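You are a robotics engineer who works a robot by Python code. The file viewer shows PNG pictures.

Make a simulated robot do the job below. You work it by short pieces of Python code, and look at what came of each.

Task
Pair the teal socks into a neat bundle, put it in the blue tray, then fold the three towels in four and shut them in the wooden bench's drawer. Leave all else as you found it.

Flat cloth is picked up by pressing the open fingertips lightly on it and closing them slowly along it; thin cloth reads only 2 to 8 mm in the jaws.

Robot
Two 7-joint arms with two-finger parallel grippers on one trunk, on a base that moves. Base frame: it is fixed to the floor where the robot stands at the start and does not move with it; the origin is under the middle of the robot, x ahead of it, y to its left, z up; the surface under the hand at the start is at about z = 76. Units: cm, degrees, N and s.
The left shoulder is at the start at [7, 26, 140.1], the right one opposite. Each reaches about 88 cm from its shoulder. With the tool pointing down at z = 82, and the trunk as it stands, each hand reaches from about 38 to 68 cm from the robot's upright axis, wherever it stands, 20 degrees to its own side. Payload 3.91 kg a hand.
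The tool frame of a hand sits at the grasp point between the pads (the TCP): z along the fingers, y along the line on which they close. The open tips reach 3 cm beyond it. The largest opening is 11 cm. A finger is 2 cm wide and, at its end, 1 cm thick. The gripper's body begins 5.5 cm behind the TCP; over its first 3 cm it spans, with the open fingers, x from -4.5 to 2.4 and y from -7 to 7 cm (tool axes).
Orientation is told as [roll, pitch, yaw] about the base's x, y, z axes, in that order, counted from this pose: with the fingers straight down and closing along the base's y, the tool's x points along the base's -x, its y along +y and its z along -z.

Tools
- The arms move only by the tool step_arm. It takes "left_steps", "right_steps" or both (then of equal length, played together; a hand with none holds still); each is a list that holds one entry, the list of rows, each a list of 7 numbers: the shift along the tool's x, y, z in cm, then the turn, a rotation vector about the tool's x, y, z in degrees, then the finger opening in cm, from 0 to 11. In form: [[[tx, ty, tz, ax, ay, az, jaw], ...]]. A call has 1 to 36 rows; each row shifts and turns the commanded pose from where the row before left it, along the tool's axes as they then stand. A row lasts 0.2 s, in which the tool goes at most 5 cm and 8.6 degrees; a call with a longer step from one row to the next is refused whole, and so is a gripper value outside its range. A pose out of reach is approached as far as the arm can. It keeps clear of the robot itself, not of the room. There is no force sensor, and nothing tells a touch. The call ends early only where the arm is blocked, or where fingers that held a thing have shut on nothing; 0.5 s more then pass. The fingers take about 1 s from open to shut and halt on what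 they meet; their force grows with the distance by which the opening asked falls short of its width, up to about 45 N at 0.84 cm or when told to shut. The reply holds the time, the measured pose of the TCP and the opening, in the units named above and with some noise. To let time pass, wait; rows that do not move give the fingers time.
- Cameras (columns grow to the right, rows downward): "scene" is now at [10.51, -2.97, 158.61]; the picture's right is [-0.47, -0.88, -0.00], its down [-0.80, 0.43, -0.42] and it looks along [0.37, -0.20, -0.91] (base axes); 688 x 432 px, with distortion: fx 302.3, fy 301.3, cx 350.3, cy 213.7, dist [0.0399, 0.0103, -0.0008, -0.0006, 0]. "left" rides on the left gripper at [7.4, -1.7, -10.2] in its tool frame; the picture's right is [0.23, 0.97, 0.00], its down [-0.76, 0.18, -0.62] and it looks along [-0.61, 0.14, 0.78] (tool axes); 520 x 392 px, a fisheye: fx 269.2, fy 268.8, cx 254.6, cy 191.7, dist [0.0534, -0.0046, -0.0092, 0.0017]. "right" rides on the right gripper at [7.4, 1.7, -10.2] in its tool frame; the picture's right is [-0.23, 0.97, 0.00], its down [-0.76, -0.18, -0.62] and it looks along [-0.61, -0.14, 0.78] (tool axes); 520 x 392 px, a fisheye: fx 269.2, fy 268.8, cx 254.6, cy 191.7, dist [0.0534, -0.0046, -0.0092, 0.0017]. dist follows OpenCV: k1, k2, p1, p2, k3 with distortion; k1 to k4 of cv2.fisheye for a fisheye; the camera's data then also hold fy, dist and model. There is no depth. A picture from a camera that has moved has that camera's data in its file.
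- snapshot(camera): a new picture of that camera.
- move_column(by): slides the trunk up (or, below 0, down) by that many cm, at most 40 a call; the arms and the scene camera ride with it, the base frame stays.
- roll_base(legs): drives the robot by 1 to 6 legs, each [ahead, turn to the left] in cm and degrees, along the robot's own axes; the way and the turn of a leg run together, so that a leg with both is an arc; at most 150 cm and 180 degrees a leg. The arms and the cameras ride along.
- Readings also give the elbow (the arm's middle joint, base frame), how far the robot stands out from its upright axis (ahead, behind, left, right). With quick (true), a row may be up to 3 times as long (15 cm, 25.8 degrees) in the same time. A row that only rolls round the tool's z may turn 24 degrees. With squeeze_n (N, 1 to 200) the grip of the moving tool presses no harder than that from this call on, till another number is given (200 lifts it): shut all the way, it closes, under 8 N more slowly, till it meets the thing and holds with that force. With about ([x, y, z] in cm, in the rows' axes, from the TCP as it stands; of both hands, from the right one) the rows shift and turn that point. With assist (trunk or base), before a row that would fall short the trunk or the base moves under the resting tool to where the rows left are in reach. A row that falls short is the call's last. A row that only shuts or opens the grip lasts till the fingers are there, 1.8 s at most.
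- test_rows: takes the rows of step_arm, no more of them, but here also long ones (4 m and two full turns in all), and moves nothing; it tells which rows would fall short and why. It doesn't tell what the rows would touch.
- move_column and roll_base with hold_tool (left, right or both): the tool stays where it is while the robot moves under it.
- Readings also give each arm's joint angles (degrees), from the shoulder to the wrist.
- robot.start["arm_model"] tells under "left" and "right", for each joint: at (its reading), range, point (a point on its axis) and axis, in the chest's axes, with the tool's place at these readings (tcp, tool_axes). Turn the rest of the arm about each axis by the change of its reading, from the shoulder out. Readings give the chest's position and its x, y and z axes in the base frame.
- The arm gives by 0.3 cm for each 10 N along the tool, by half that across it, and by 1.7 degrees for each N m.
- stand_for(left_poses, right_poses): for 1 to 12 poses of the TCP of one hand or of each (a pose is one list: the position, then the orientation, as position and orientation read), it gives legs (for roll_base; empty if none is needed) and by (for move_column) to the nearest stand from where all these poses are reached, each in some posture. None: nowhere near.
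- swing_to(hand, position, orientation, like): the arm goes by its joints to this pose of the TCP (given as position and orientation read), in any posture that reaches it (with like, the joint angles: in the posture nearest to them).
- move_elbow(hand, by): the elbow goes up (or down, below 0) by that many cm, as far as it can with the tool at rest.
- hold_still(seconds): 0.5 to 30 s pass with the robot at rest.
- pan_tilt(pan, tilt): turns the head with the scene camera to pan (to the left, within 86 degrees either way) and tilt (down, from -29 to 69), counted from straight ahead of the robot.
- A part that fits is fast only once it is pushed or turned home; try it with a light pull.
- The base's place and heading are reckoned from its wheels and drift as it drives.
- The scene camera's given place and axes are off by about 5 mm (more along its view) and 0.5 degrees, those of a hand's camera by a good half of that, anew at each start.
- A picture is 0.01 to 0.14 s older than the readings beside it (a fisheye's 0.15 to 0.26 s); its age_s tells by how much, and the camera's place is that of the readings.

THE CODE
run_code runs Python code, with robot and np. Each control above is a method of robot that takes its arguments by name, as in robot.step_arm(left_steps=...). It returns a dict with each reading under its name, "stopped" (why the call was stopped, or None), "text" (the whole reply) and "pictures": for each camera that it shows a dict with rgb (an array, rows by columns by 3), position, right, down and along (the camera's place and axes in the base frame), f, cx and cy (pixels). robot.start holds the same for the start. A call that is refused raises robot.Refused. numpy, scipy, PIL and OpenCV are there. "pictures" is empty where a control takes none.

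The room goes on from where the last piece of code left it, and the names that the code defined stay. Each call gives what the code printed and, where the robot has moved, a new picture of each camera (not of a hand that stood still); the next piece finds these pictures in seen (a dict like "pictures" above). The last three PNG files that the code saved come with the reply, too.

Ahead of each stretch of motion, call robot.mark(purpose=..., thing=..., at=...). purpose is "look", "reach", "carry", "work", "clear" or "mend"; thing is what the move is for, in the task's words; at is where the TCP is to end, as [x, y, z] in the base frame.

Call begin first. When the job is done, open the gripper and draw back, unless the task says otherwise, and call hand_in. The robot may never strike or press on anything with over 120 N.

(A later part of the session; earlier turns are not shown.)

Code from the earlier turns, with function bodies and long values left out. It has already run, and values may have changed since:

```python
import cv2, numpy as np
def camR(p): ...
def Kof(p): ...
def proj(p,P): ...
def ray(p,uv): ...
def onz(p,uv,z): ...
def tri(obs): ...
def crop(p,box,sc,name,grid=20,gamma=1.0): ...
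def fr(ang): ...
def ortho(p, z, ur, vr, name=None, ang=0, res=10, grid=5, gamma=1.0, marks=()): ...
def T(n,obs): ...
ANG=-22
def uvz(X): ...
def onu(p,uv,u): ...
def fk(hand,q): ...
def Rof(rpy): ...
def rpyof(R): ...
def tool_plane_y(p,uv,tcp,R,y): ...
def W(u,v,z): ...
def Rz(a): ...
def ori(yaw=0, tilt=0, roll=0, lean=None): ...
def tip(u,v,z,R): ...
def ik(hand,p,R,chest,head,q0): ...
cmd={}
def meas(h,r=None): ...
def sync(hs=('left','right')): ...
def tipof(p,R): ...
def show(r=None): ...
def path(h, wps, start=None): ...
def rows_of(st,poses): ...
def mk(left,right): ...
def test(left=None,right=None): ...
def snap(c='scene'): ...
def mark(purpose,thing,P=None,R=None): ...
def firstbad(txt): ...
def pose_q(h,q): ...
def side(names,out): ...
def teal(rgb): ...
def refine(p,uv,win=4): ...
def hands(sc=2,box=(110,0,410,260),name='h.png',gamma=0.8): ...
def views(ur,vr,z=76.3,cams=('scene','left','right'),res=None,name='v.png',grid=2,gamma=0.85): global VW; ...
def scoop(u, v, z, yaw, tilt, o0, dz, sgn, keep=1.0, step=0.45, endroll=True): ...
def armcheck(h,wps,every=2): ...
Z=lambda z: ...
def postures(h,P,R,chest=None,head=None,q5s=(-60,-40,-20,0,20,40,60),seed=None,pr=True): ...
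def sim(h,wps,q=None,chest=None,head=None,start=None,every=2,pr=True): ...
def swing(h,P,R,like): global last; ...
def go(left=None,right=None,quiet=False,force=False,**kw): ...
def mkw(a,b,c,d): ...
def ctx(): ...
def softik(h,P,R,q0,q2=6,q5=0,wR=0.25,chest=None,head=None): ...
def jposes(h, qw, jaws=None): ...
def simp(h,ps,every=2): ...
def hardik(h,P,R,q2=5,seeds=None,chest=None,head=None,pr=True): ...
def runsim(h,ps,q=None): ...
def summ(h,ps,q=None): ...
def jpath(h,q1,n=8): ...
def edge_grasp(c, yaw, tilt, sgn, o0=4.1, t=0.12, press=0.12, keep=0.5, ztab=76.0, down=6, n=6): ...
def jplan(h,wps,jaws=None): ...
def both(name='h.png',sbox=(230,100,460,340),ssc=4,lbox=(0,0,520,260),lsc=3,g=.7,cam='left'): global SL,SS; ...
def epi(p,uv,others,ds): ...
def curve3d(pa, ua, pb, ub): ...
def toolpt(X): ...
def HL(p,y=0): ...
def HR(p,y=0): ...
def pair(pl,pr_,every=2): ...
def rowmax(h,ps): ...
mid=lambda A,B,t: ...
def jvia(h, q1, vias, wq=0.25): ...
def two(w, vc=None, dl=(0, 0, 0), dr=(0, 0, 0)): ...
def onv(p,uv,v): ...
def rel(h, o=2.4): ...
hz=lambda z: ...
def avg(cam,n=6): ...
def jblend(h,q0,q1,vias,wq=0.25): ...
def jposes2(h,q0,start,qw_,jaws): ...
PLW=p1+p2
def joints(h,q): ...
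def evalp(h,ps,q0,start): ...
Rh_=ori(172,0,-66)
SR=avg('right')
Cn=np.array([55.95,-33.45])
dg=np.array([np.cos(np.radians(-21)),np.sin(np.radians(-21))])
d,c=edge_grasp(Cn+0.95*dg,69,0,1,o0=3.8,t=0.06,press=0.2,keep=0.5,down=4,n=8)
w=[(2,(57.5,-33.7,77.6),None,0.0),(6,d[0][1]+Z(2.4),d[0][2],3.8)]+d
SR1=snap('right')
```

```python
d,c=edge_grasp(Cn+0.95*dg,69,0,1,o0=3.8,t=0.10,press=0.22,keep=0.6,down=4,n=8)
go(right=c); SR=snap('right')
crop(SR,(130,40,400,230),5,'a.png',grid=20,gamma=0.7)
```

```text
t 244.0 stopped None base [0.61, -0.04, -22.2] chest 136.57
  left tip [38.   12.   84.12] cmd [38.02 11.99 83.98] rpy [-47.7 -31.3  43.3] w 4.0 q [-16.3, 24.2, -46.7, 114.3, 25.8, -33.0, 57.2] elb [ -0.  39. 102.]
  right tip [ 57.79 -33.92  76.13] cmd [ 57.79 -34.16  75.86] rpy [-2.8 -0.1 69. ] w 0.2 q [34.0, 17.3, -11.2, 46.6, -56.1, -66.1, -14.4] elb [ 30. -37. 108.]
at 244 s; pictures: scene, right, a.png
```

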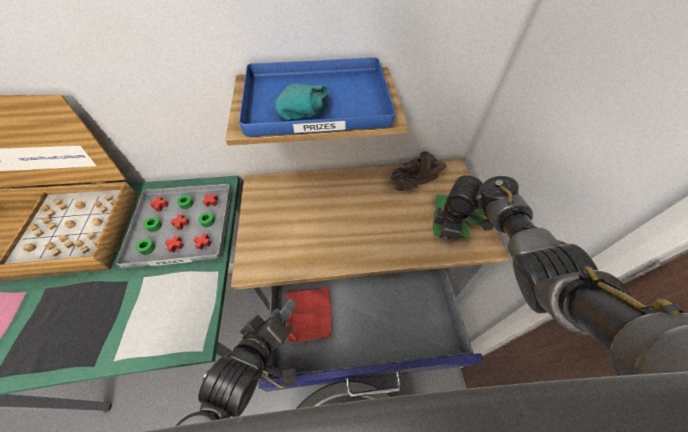

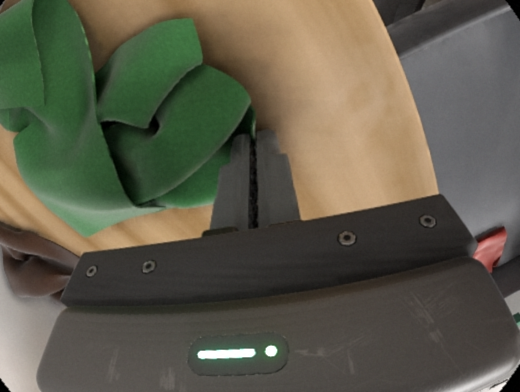

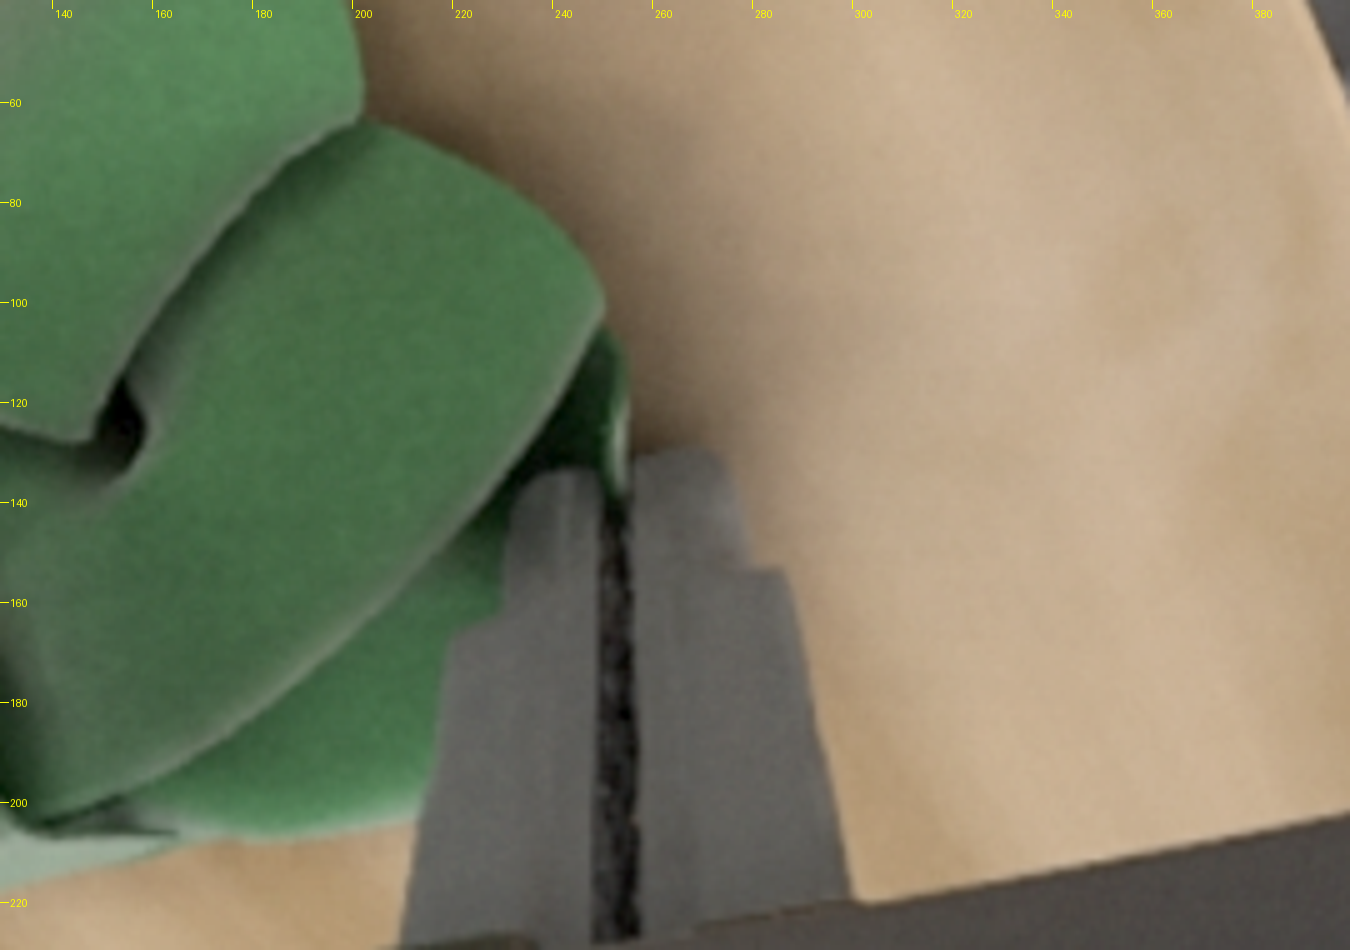

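```python
Rs=cmd['right'][1]
wu=[(5,(56.5,-28,81),mid(Rs,Rh_,0.12),0),(6,(55,-16,92),mid(Rs,Rh_,0.42),0),(6,(53,-5,106),mid(Rs,Rh_,0.75),0),(8,(50,3,117.6),Rh_,0)]
ps=path('right',wu); o,J,a1,a2=evalp('right',ps,None,cmd['right']); print('  lift',o[:,7].max().round(2),J[:,3,1].min().round(1),J[:,4,1].min().round(1))
assert J[:,3,1].min()>-44
mark('carry','green towel, hang it by its corner',wu[-1][1],Rh_)
go(PLW[16:],ps)
SS=avg('scene'); SL=avg('left'); SR=avg('right')
crop(SS,(260,150,390,290),7,'a.png',grid=10,gamma=0.7); crop(SL,(100,0,460,260),4,'b.png',grid=20,gamma=0.7); crop(SR,(220,0,520,200),4,'c.png',grid=20,gamma=0.6)
```

```text
lift 0.0 -39.6 -39.4
t 249.4 stopped None base [0.61, -0.04, -22.1] chest 136.56
  left tip [41.09 18.99 97.15] cmd [41. 19. 97.] rpy [  1.4 -84.9 -76.3] w 4.0 q [13.4, 57.4, -54.1, 101.0, -13.6, 36.4, 33.5] elb [ 15.  56. 115.]
  right tip [ 49.94   3.   117.83] cmd [ 50.    3.  117.6] rpy [-66.2   0.1 172.3] w 0.17 q [49.6, 23.4, -37.3, 114.1, -67.1, -7.9, -19.7] elb [ 36. -39. 115.]
at 252 s; pictures: scene, right, left, a.png, b.png, c.png
```

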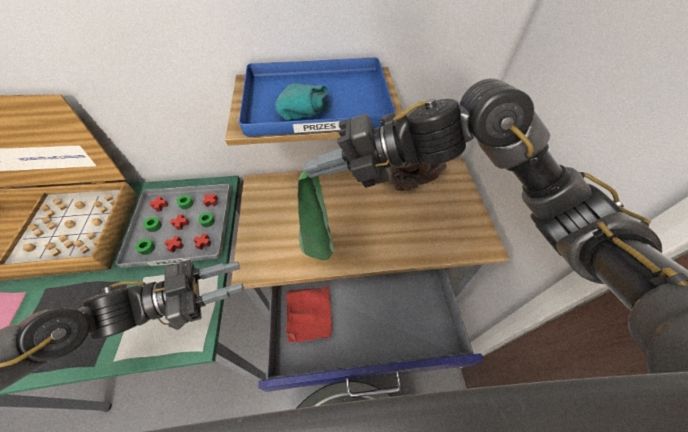

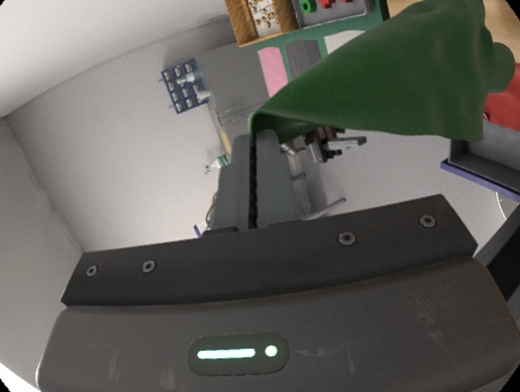

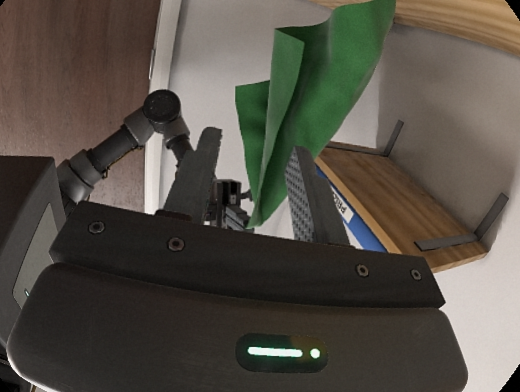

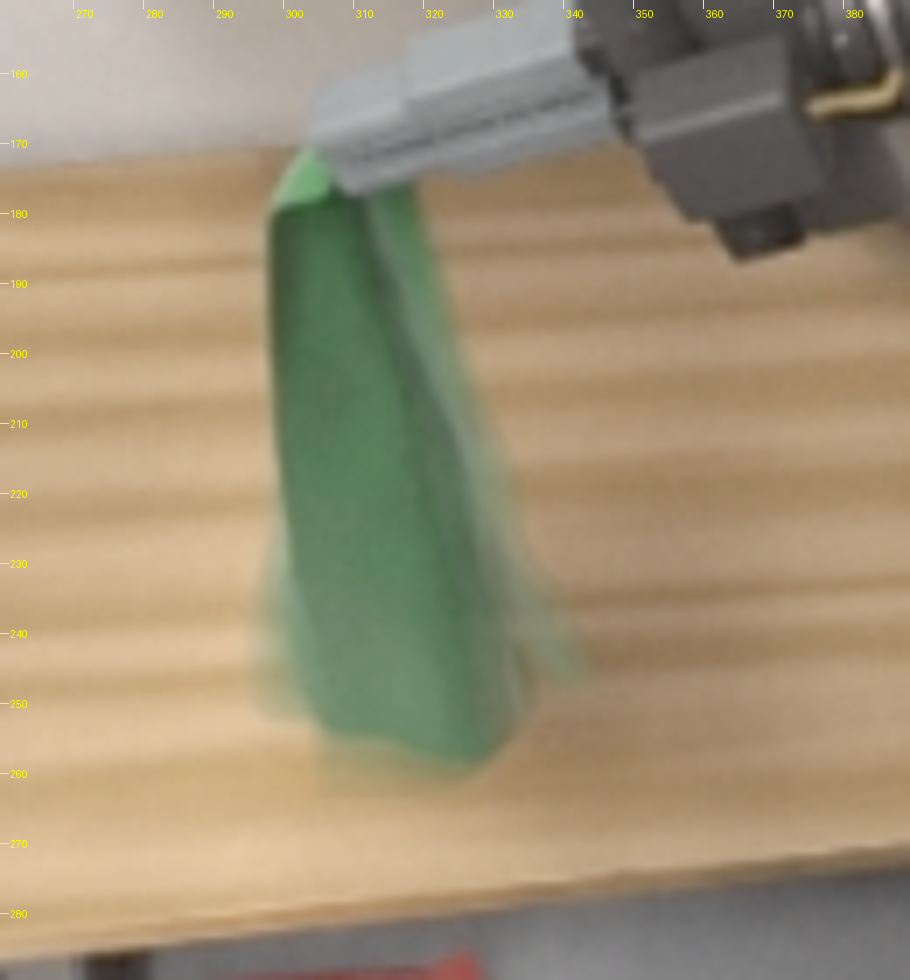

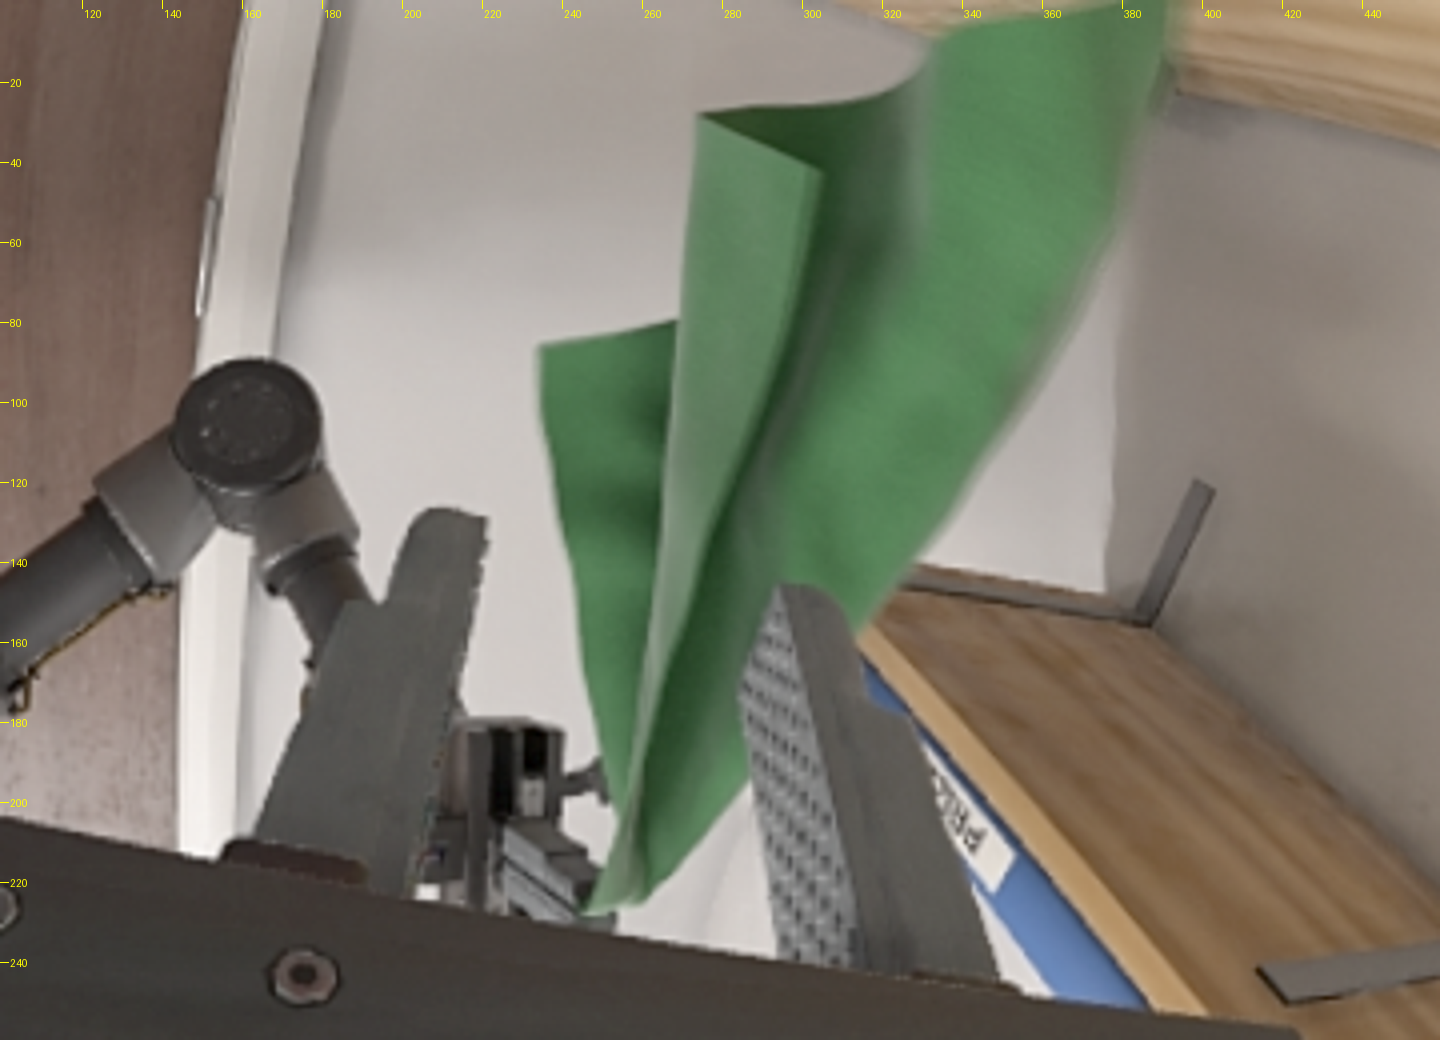

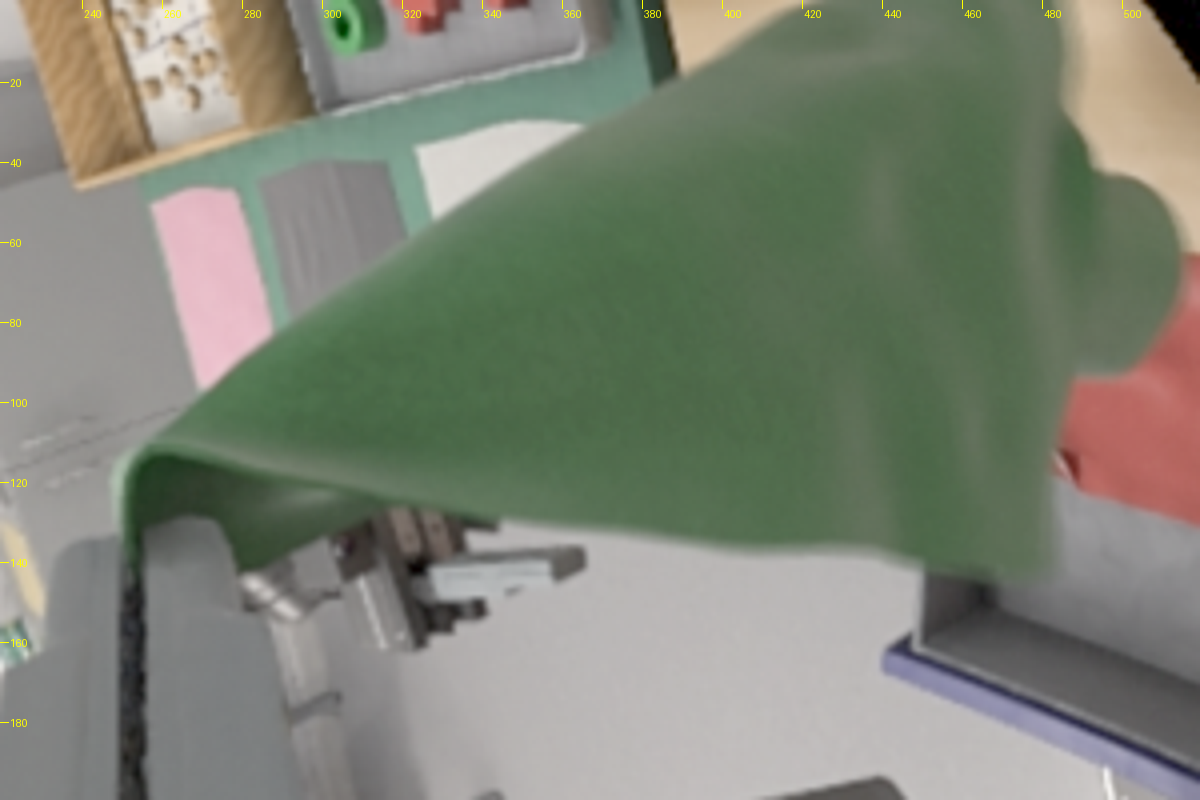

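```python
SS=avg('scene',4); SL=avg('left',4); SR=avg('right',3)
crop(SS,(280,200,355,275),13,'a.png',grid=10,gamma=0.7); crop(SL,(200,0,420,240),5,'b.png',grid=20,gamma=0.7)
```

```text
at 254 s; pictures: a.png, b.png
```

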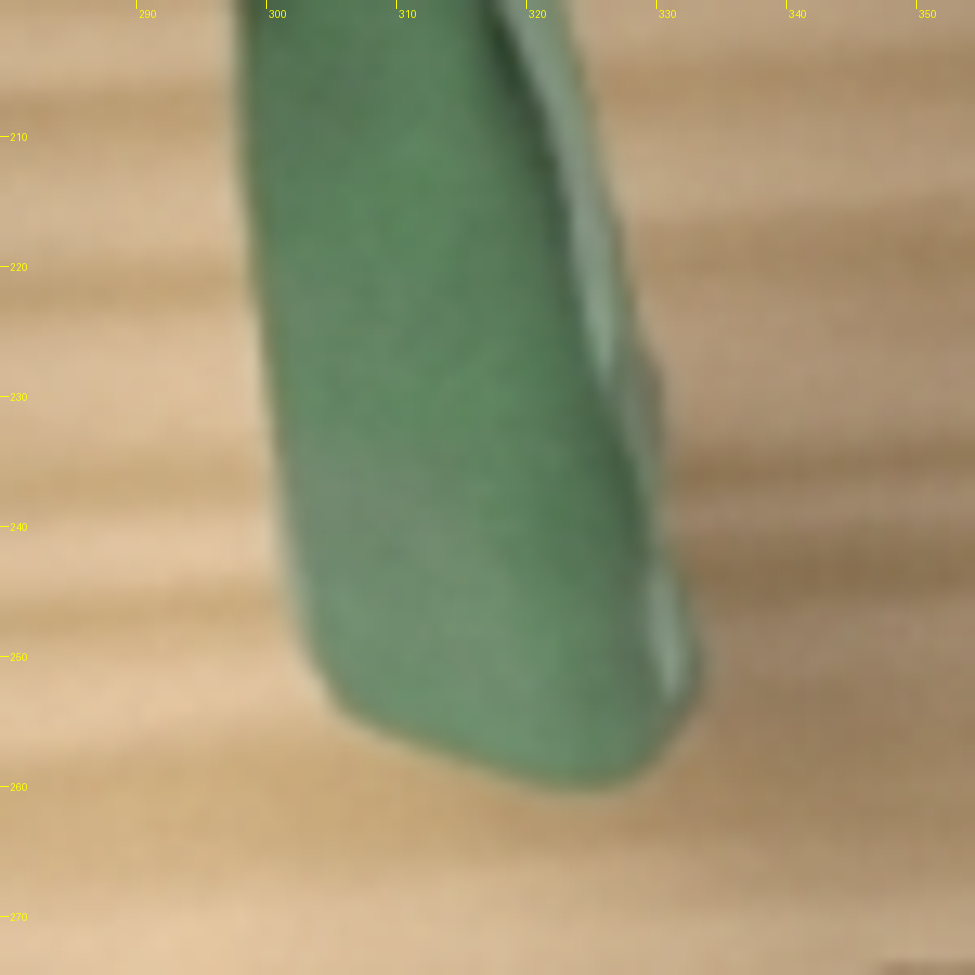

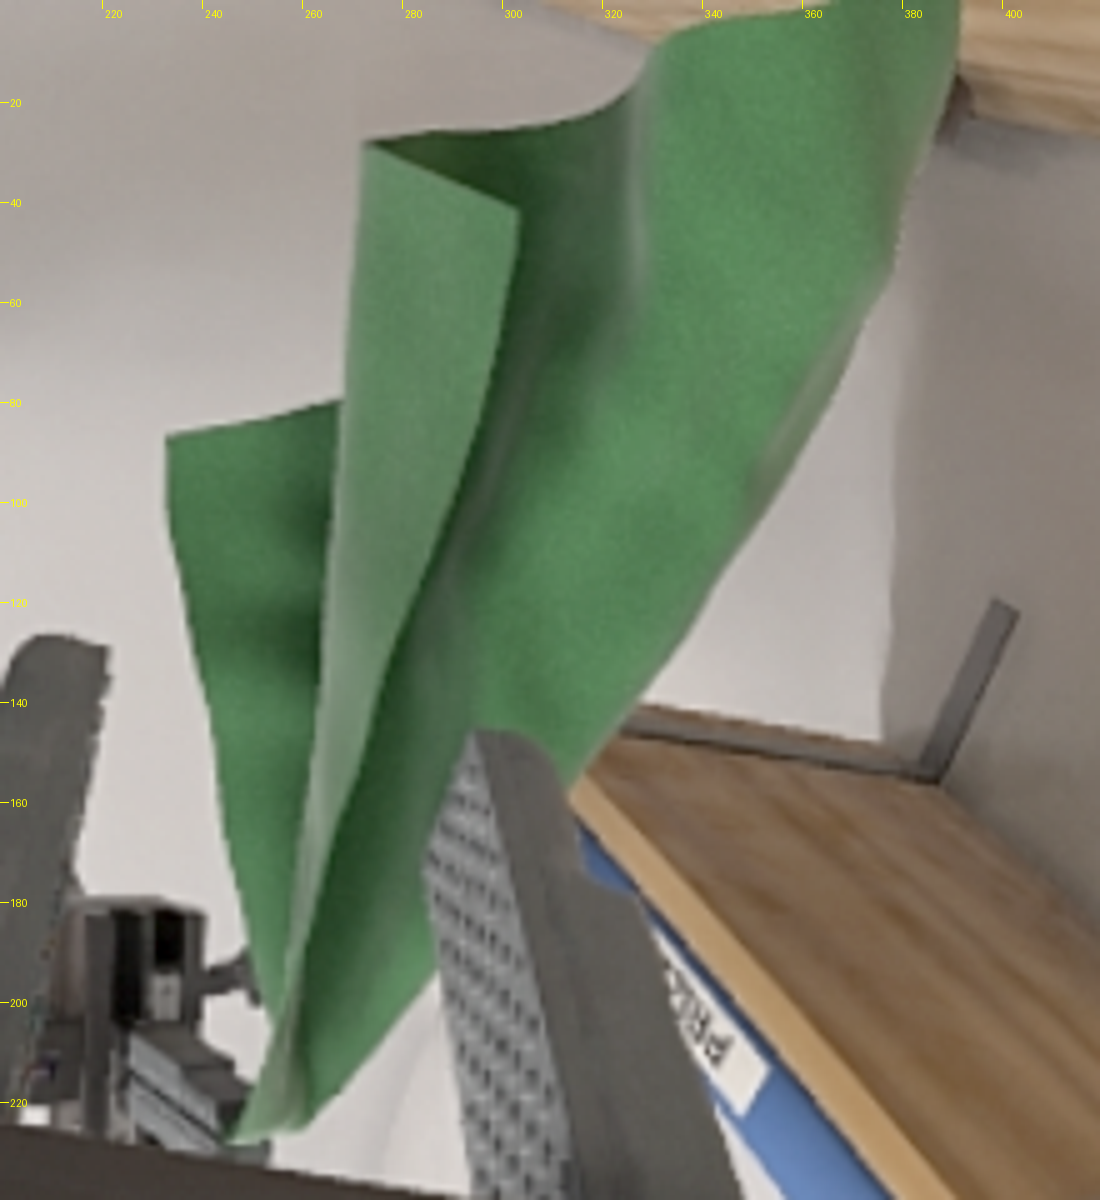

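```python
A_=W(50,3,117.8)
for nm,px in (('B',(303.5,41.5)),('bend',(272.5,27.5)),('D',(232.5,87)),('edge',(293,90)),('e2',(277,135)),('ridge',(330,10))):
    print(nm)
    for v_ in (9,7,6,5,4,3,1,-1,-3):
        X=onv(SL,px,v_)[0]; print('  ',uvz(X).round(1),'dA',np.linalg.norm(X-A_).round(1),'scene',proj(SS,X)[0].round(0),'right',proj(SR,X)[0].round(0))
crop(SR,(380,0,520,170),6,'c.png',grid=20,gamma=0.6)
```

```text
B
   [47.1  9.  90.7] dA 27.9 scene [295. 258.] right [440.  81.]
   [48.   7.  90.7] dA 27.5 scene [304. 254.] right [454.  75.]
   [48.5  6.  90.7] dA 27.3 scene [308. 251.] right [461.  72.]
   [49.   5.  90.6] dA 27.2 scene [312. 249.] right [468.  69.]
   [49.5  4.  90.6] dA 27.2 scene [316. 247.] right [476.  66.]
   [50.   3.  90.6] dA 27.2 scene [320. 245.] right [484.  62.]
   [51.   1.  90.6] dA 27.3 scene [328. 241.] right [500.  55.]
   [52.  -1.  90.6] dA 27.6 scene [335. 237.] right [517.  48.]
   [52.9 -3.  90.5] dA 28.1 scene [343. 233.] right [535.  41.]
bend
   [44.   9.  90.2] dA 28.9 scene [295. 271.] right [443. 104.]
   [44.7  7.  90.2] dA 28.4 scene [304. 267.] right [456. 101.]
   [45.   6.  90.1] dA 28.3 scene [308. 266.] right [463. 100.]
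   [45.4  5.  90.1] dA 28.2 scene [312. 264.] right [471.  99.]
   [45.7  4.  90.1] dA 28.1 scene [317. 262.] right [478.  97.]
   [46.1  3.  90. ] dA 28.0 scene [321. 261.] right [486.  96.]
   [46.8  1.  90. ] dA 28.1 scene [329. 257.] right [502.  93.]
   [47.5 -1.  89.9] dA 28.3 scene [337. 254.] right [519.  91.]
   [48.2 -3.  89.8] dA 28.7 scene [345. 251.] right [536.  88.]
D
   [41.7  9.  96. ] dA 24.1 scene [291. 269.] right [418. 134.]
   [42.2  7.  96.4] dA 23.1 scene [300. 265.] right [429. 135.]
   [42.5  6.  96.6] dA 22.7 scene [305. 263.] right [435. 136.]
   [42.7  5.  96.8] dA 22.3 scene [310. 261.] right [441. 137.]
   [43.   4.  97.1] dA 21.9 scene [314. 259.] right [448. 137.]
   [43.2  3.  97.3] dA 21.6 scene [319. 258.] right [455. 138.]
   [43.7  1.  97.7] dA 21.1 scene [328. 254.] right [470. 141.]
   [44.2 -1.  98.2] dA 20.9 scene [337. 250.] right [487. 144.]
   [44.8 -3.  98.6] dA 20.8 scene [345. 246.] right [505. 147.]
edge
   [47.4  9.  95.3] dA 23.4 scene [292. 248.] right [419.  86.]
   [48.4  7.  95.7] dA 22.6 scene [301. 242.] right [431.  80.]
   [48.9  6.  95.9] dA 22.2 scene [305. 239.] right [438.  77.]
   [49.4  5.  96. ] dA 21.9 scene [309. 237.] right [445.  73.]
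   [49.9  4.  96.2] dA 21.6 scene [313. 234.] right [452.  69.]
   [50.4  3.  96.4] dA 21.4 scene [318. 231.] right [460.  66.]
   [51.4  1.  96.8] dA 21.1 scene [326. 226.] right [476.  58.]
   [52.4 -1.  97.2] dA 21.2 scene [334. 221.] right [495.  49.]
   [53.5 -3.  97.5] dA 21.4 scene [342. 216.] right [515.  39.]
e2
   [ 47.1   9.  100. ] dA 19.0 scene [289. 238.] right [393.  98.]
   [ 48.1   7.  100.8] dA 17.5 scene [298. 232.] right [402.  94.]
   [ 48.6   6.  101.2] dA 16.9 scene [302. 228.] right [407.  91.]
   [ 49.1   5.  101.6] dA 16.3 scene [306. 225.] right [413.  88.]
   [ 49.6   4.  102. ] dA 15.8 scene [311. 222.] right [419.  85.]
   [ 50.    3.  102.4] dA 15.4 scene [315. 218.] right [425.  82.]
   [ 51.    1.  103.2] dA 14.8 scene [324. 212.] right [440.  74.]
   [ 52.  -1. 104.] dA 14.5 scene [333. 205.] right [458.  65.]
   [ 53.   -3.  104.8] dA 14.6 scene [342. 199.] right [479.  54.]
ridge
   [48.7  9.  87.2] dA 31.2 scene [297. 258.] right [453.  64.]
   [49.9  7.  86.9] dA 31.2 scene [305. 254.] right [467.  56.]
   [50.4  6.  86.7] dA 31.3 scene [309. 252.] right [475.  52.]
   [51.   5.  86.5] dA 31.4 scene [313. 250.] right [482.  48.]
   [51.5  4.  86.4] dA 31.5 scene [317. 248.] right [489.  44.]
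   [52.1  3.  86.2] dA 31.7 scene [321. 246.] right [497.  40.]
   [53.2  1.  85.9] dA 32.2 scene [328. 243.] right [513.  32.]
   [54.4 -1.  85.5] dA 32.8 scene [335. 239.] right [528.  24.]
   [55.5 -3.  85.2] dA 33.6 scene [342. 235.] right [544.  16.]
at 254 s; pictures: c.png
```

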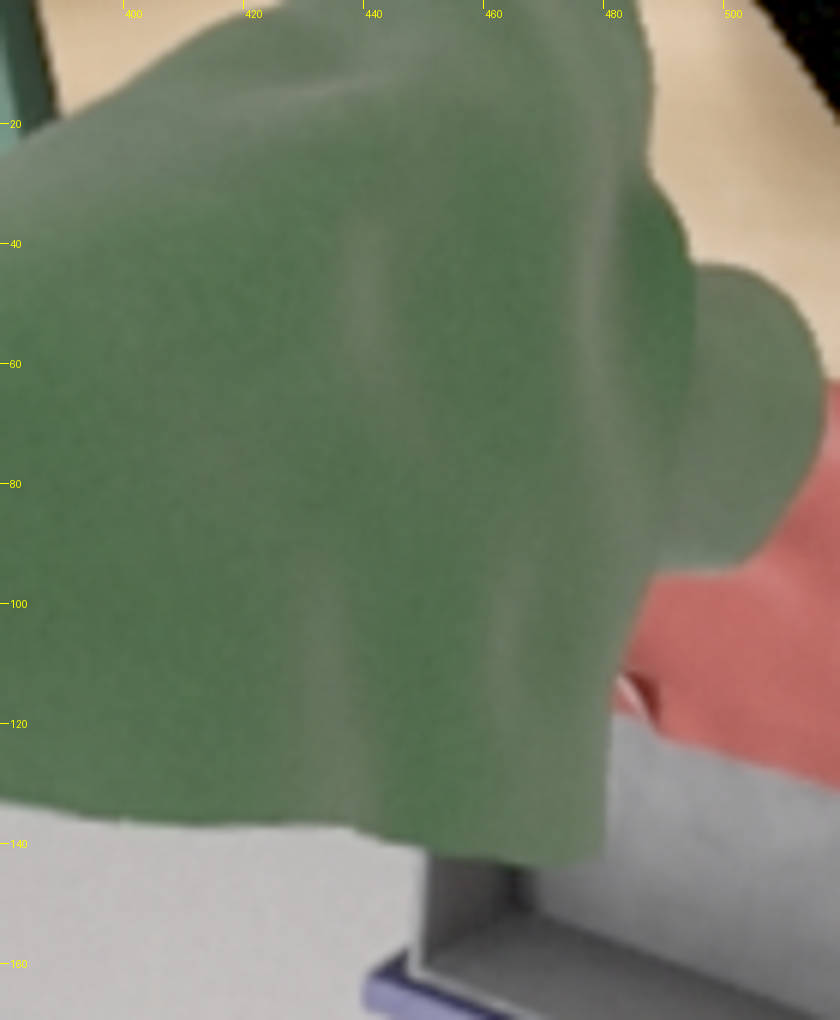

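```python
SL1=SL; SS1=SS
Rg=ori(-92,88,0)
w=[(9,(47.7,11.5,91.7),Rg,4.2)]; summ('left',w)
mark('reach','green towel, second corner',w[-1][1],Rg)
go(left=w); SL2=avg('left',4); SS=avg('scene',3)
crop(SL2,(180,0,440,240),5,'b.png',grid=20,gamma=0.7)
```

```text
left n 9 err 0.0 qend [ 39.  36. -74.  66. -30.  58.  22.] 
   qmin [ 15.  36. -74.  66. -30.  38.  22.] qmax [ 39.  57. -55.  99. -15.  58.  33.] maxdq 6.0 
   elb [ 15.  46. 112.] [ 29.  56. 115.] j6 [36. 33. 92.] [48. 40. 99.] tip [41.2 11.5 91.7] [47.7 18.7 96.8]
t 255.9 stopped None base [0.61, -0.04, -22.1] chest 136.56
  left tip [47.76 11.49 91.83] cmd [47.7 11.5 91.7] rpy [  1.9 -87.7 -94. ] w 4.0 q [38.9, 35.8, -73.3, 65.8, -31.8, 57.2, 21.1] elb [ 29.  46. 112.]
  right tip [ 49.97   2.97 117.82] cmd [ 50.    3.  117.6] rpy [-66.2   0.1 172.3] w 0.17 q [49.6, 23.4, -37.2, 114.1, -67.1, -7.9, -19.7] elb [ 36. -39. 115.]
at 256 s; pictures: scene, left, b.png
```

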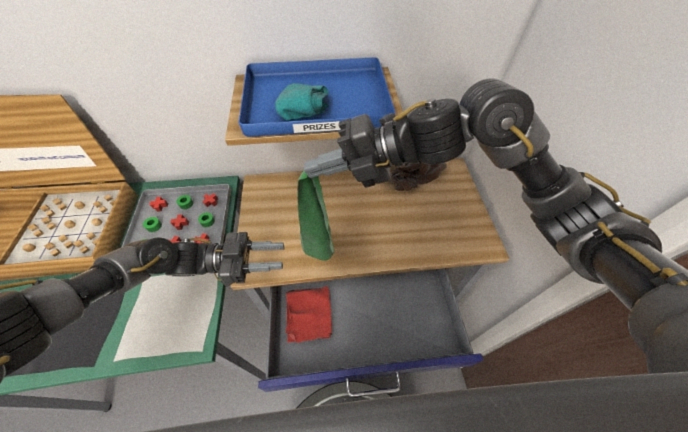

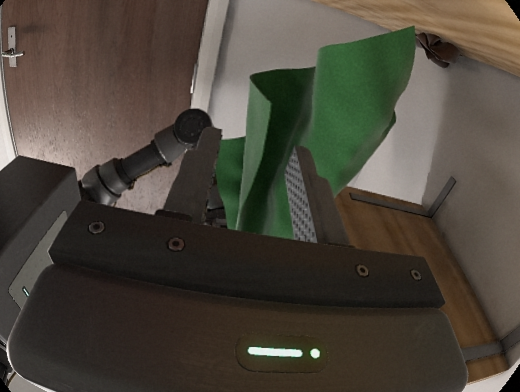

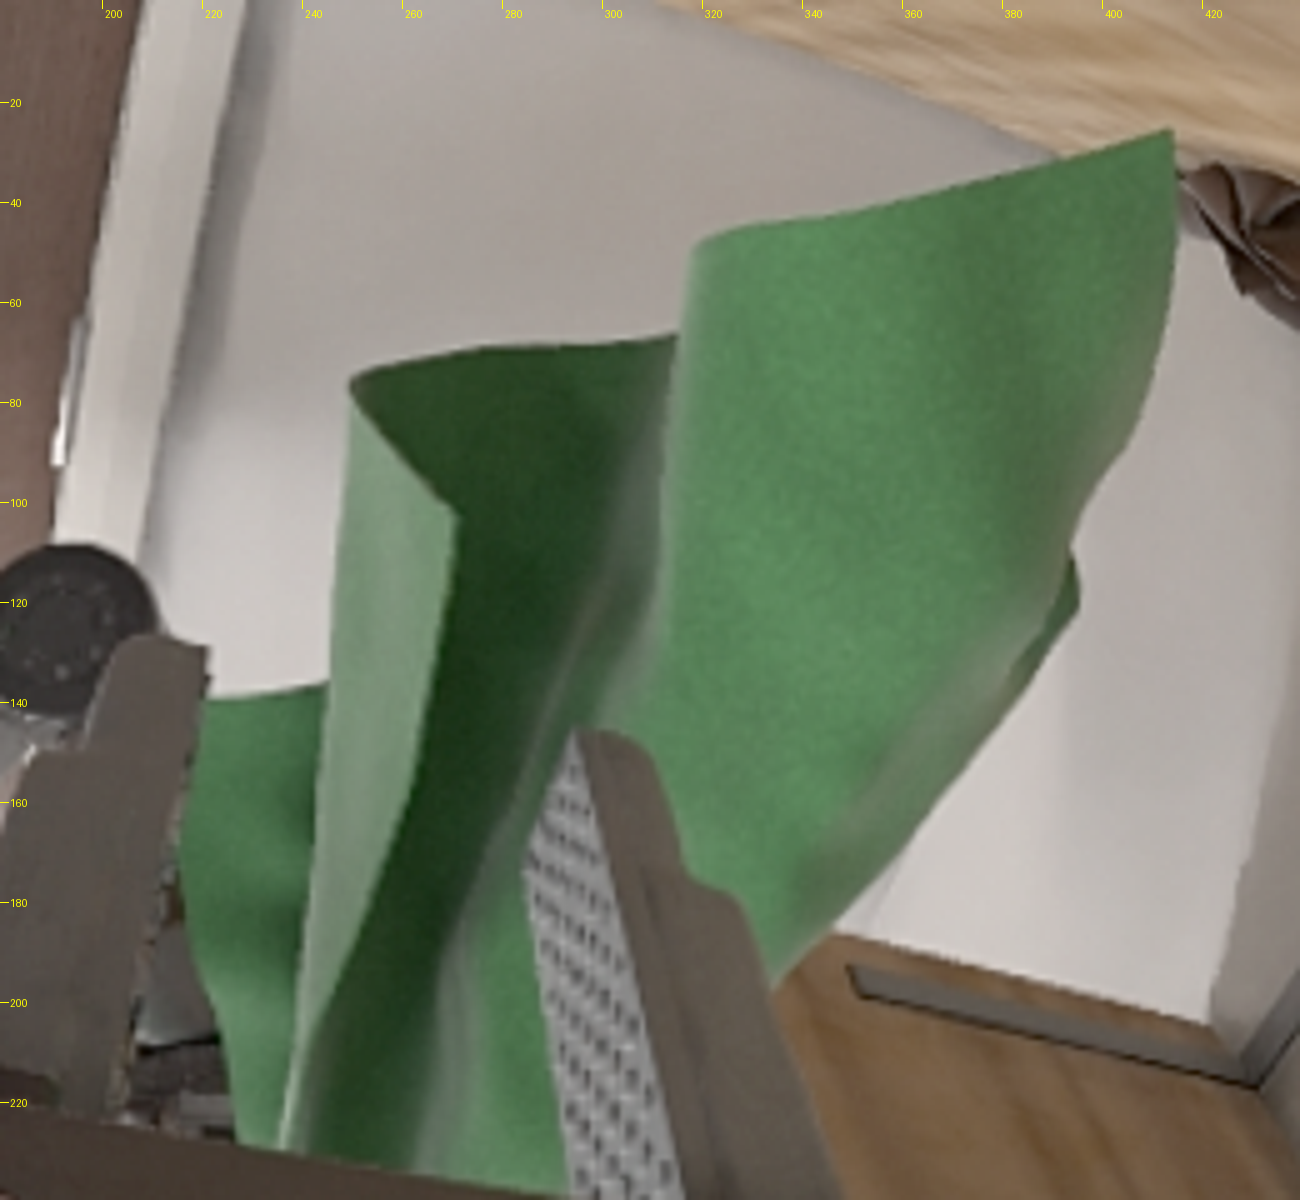

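```python
B=T('B',[(SL1,(303.5,41.5)),(SL2,(271.5,102.5))]); print(proj(SS,B))
T('bend',[(SL1,(272.5,27.5)),(SL2,(249.5,76))]); T('ridge',[(SL1,(332,8)),(SL2,(319,48))])
T('ridge2',[(SL1,(327,60)),(SL2,(311,125))])
```

```text
B [ 47.25 -13.01  90.62] uv 48.68 5.64 [0.05, 0.05]
[[309.02 250.93]]
bend [ 43.74 -16.32  89.95] uv 46.67 1.26 [0.03, 0.03]
ridge [ 49.2  -14.65  86.03] uv 51.1 4.85 [0.21, 0.21]
ridge2 [ 50.38 -14.84  91.79] uv 52.27 5.11 [0.09, 0.09]
at 256 s; pictures: none, as the robot has not moved
```

```python
Rg=ori(-94,88,0)
w=[(7,(47.7,3.4,91.6),Rg,3.7)]
mark('reach','green towel, second corner',w[-1][1],Rg)
go(left=w); SL3=snap('left')
crop(SL3,(180,40,400,240),4,'a.png',grid=20,gamma=0.7)
print(proj(SL3,B))
```

```text
t 257.6 stopped None base [0.61, -0.04, -22.1] chest 136.57
  left tip [47.73  3.35 91.76] cmd [47.7  3.4 91.6] rpy [  0.6 -88.2 -94.9] w 3.7 q [39.4, 27.5, -73.4, 64.6, -31.5, 51.6, 22.1] elb [ 30.  41. 110.]
  right tip [ 49.94   2.98 117.83] cmd [ 50.    3.  117.6] rpy [-66.2   0.1 172.3] w 0.17 q [49.6, 23.4, -37.2, 114.1, -67.1, -7.9, -19.7] elb [ 36. -39. 115.]
[[275.29 156.23]]
at 258 s; pictures: scene, left, a.png
```

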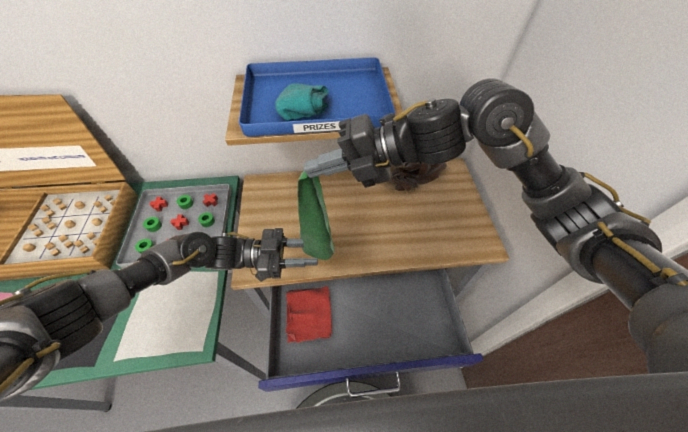

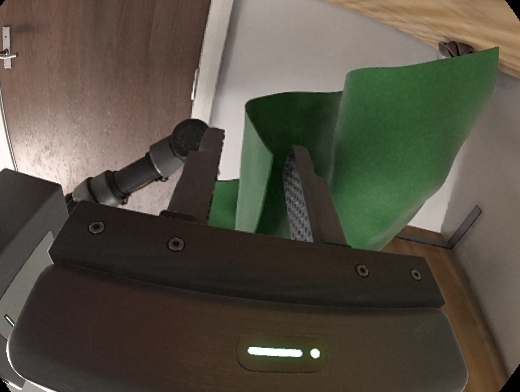

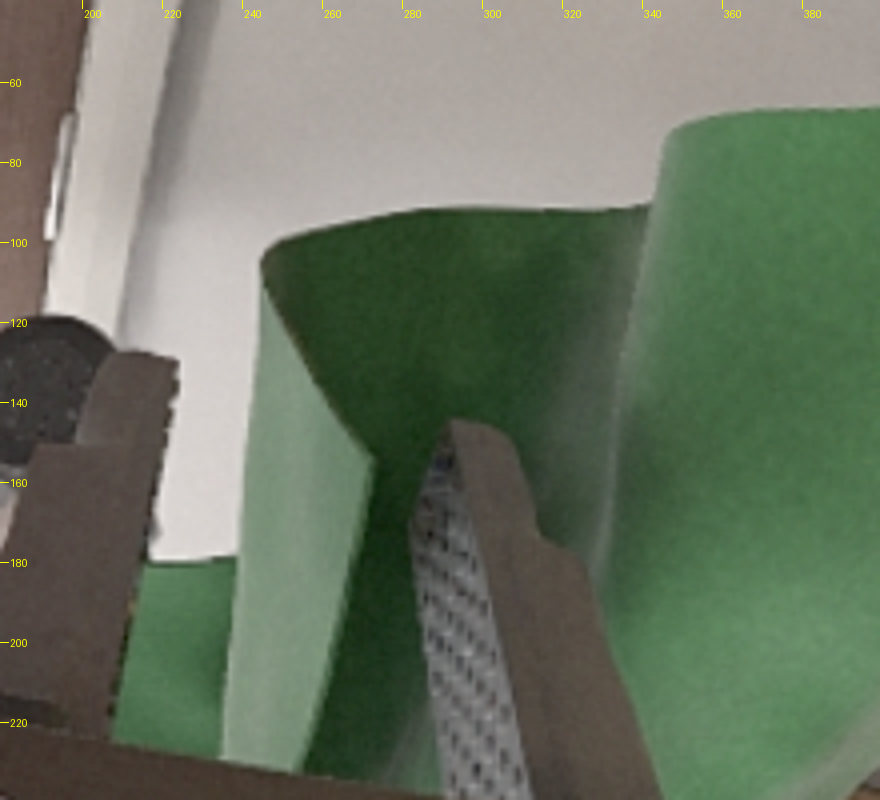

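```python
go(left=[(4,(47.9,3.4,91.7),Rg,1.2),(2,None,None,0.0),(1,None,None,0.0)])
for v_ in (3,5,7): print(uvz(onv(SL2,(414,26),v_)[0]).round(1))
T('C',[(SL2,(414,26)),(SL3,(498,47))])
Rl0=cmd['left'][1]; Rr0=cmd['right'][1]
for vc,yr,pr in ((2,34,58),(0,34,58),(-2,34,58),(-2,28,62),(0,28,62)):
    Lt,Rt=HL(58,36),HR(pr,yr)
    wl=[(6,(42.5,8,95.5),mid(Rl0,Lt,0.35),0),(5,(42,vc+11,98),mid(Rl0,Lt,0.7),0),(7,(42.5,vc+12.3,98.5),Lt,0)]
    wr=[(6,(43.5,1.5,114),mid(Rr0,Rt,0.35),0),(5,(42.5,vc-4,108),mid(Rr0,Rt,0.72),0),(7,(42.5,vc-12.3,98.5),Rt,0)]
    pl,pr_=path('left',wl),path('right',wr); print('==',vc,yr,pr,'d',[round(float(np.linalg.norm(tipof(*a[:2])-tipof(*b[:2]))),1) for a,b in zip(pl,pr_)][::2])
    for h,ps in (('left',pl),('right',pr_)):
        o,J,a1,a2=evalp(h,ps,None,cmd[h]); print('  ',h,o[:,7].max().round(2),'elb',J[:,3,1].min().round(1),J[:,3,1].max().round(1),J[-1,3].round(0),o[-1,:7].round(0),'q4',o[:,3].max().round(0),'dq',np.abs(np.diff(o[:,:7],axis=0)).max().round(0),a1.round(1),a2.round(1))
```

```text
t 260.4 stopped None base [0.61, -0.04, -22.1] chest 136.56
  left tip [47.96  3.36 91.84] cmd [47.9  3.4 91.7] rpy [ -1.9 -88.1 -92.4] w 0.2 q [39.7, 27.4, -73.4, 64.3, -31.7, 51.7, 22.2] elb [ 31.  41. 110.]
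  right tip [ 49.94   2.98 117.83] cmd [ 50.    3.  117.6] rpy [-66.2   0.1 172.3] w 0.17 q [49.6, 23.4, -37.2, 114.1, -67.1, -7.9, -19.7] elb [ 36. -39. 115.]
[58.4  3.  81.3]
[57.3  5.  81.7]
[56.3  7.  82. ]
C [ 54.93 -15.73  81.88] uv 56.82 6.0 [0.04, 0.04]
== 2 34 58 d [25.6, 23.4, 20.7, 18.8, 17.8, 18.0, 19.3, 21.9, 24.2]
   left 0.0 elb 42.2 56.2 [ 15.  54. 112.] [ 13.  51. -64. 134.  11. -46. -52.] q4 134.0 dq 9.0 2.0 6.7
   right 0.0 elb -40.5 -33.2 [  2. -33. 100.] [-13.  12. -10. 134. -40. -53. -60.] q4 141.0 dq 13.0 2.3 3.8
== 0 34 58 d [25.6, 23.4, 20.7, 18.7, 17.6, 18.0, 19.5, 22.1, 24.2]
   left 0.0 elb 42.2 54.9 [ 15.  52. 110.] [ 13.  47. -64. 134.  11. -49. -55.] q4 134.0 dq 9.0 2.0 6.7
   right 0.01 elb -45.8 -39.4 [  5. -43. 103.] [ -8.  29. -26. 134. -20. -51. -56.] q4 142.0 dq 14.0 2.3 3.8
== -2 34 58 d [25.6, 23.5, 20.8, 18.6, 17.5, 18.0, 19.6, 22.1, 24.3]
   left 0.0 elb 42.2 53.6 [ 15.  50. 108.] [ 12.  43. -63. 134.  12. -52. -58.] q4 134.0 dq 9.0 2.0 6.7
   right 0.09 elb -53.8 -39.4 [ 16. -54. 112.] [ 18.  51. -73. 135.  21. -48. -55.] q4 142.0 dq 29.0 2.3 3.8
== -2 28 62 d [25.6, 23.5, 20.8, 18.6, 17.5, 18.0, 19.6, 22.1, 24.3]
   left 0.0 elb 42.2 53.6 [ 15.  50. 108.] [ 12.  43. -63. 134.  12. -52. -58.] q4 134.0 dq 9.0 2.0 6.7
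   right 0.38 elb -50.1 -39.4 [  9. -49. 107.] [  0.  42. -57. 134.  26. -46. -71.] q4 142.0 dq 37.0 2.3 4.2
== 0 28 62 d [25.6, 23.4, 20.7, 18.7, 17.6, 18.0, 19.5, 22.1, 24.2]
   left 0.0 elb 42.2 54.9 [ 15.  52. 110.] [ 13.  47. -64. 134.  11. -49. -55.] q4 134.0 dq 9.0 2.0 6.7
   right 0.03 elb -45.9 -39.4 [  1. -40. 102.] [-15.  23. -28. 134.  -2. -48. -75.] q4 142.0 dq 20.0 2.3 4.2
at 260 s; pictures: scene, left
```

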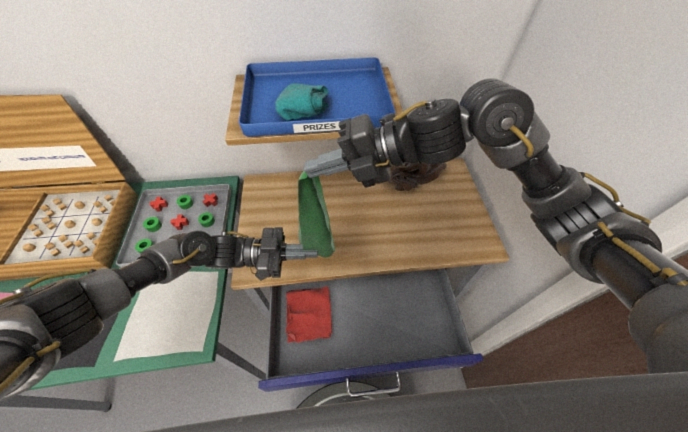

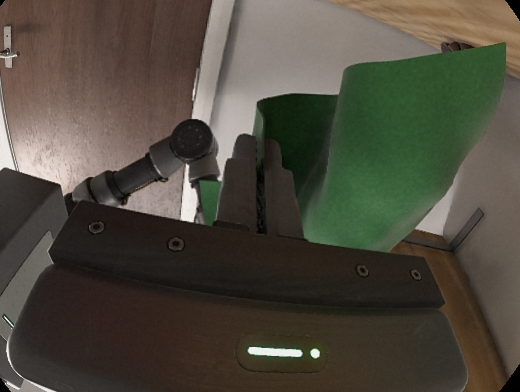

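```python
vc=2.5; Lt,Rt=HL(58,36),HR(58,34)
wl=[(6,(42.5,8,95.5),mid(Rl0,Lt,0.35),0),(5,(42,vc+11,98),mid(Rl0,Lt,0.7),0),(8,(42.8,vc+12.3,98.5),Lt,0)]
wr=[(6,(44,2,114),mid(Rr0,Rt,0.33),0),(5,(43,vc-4,108),mid(Rr0,Rt,0.68),0),(8,(42.8,vc-12.3,98.5),Rt,0)]
for h,w in (('left',wl),('right',wr)):
    o,J,a1,a2=evalp(h,path(h,w),None,cmd[h]); print('  ',h,o[:,7].max().round(2),'elb',J[:,3,1].min().round(1),J[:,3,1].max().round(1),o[-1,:7].round(0),'q4',o[:,3].max().round(0))
assert J[:,3,1].min()>-44
mark('work','green towel, spread between both hands',wr[-1][1],Rt)
go(wl,wr)
import time; time.sleep(1.0)
SS=snap('scene'); SL=snap('left'); SR=snap('right')
crop(SS,(230,200,430,340),5,'a.png',grid=20,gamma=0.8); crop(SL,(40,10,300,230),4,'b.png',grid=20,gamma=0.7); crop(SR,(220,0,500,215),4,'c.png',grid=20,gamma=0.7)
```

```text
left 0.0 elb 42.2 56.5 [ 14.  52. -65. 134.  10. -45. -50.] q4 134.0
   right 0.0 elb -40.2 -34.0 [-12.  13. -14. 133. -36. -54. -61.] q4 140.0
t 264.8 stopped None base [0.61, -0.04, -22.2] chest 136.65
  left tip [42.87 14.69 98.65] cmd [42.8 14.8 98.5] rpy [  57.9    0.1 -126.1] w 0.2 q [15.7, 52.1, -66.1, 134.0, 10.3, -45.6, -49.9] elb [ 16.  54. 112.]
  right tip [42.69 -9.71 98.62] cmd [42.8 -9.8 98.5] rpy [-58.   -0.3 124.1] w 0.17 q [-12.1, 13.2, -13.4, 133.7, -36.2, -53.7, -60.3] elb [  3. -34. 100.]
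at 266 s; pictures: scene, right, left, a.png, b.png, c.png
```

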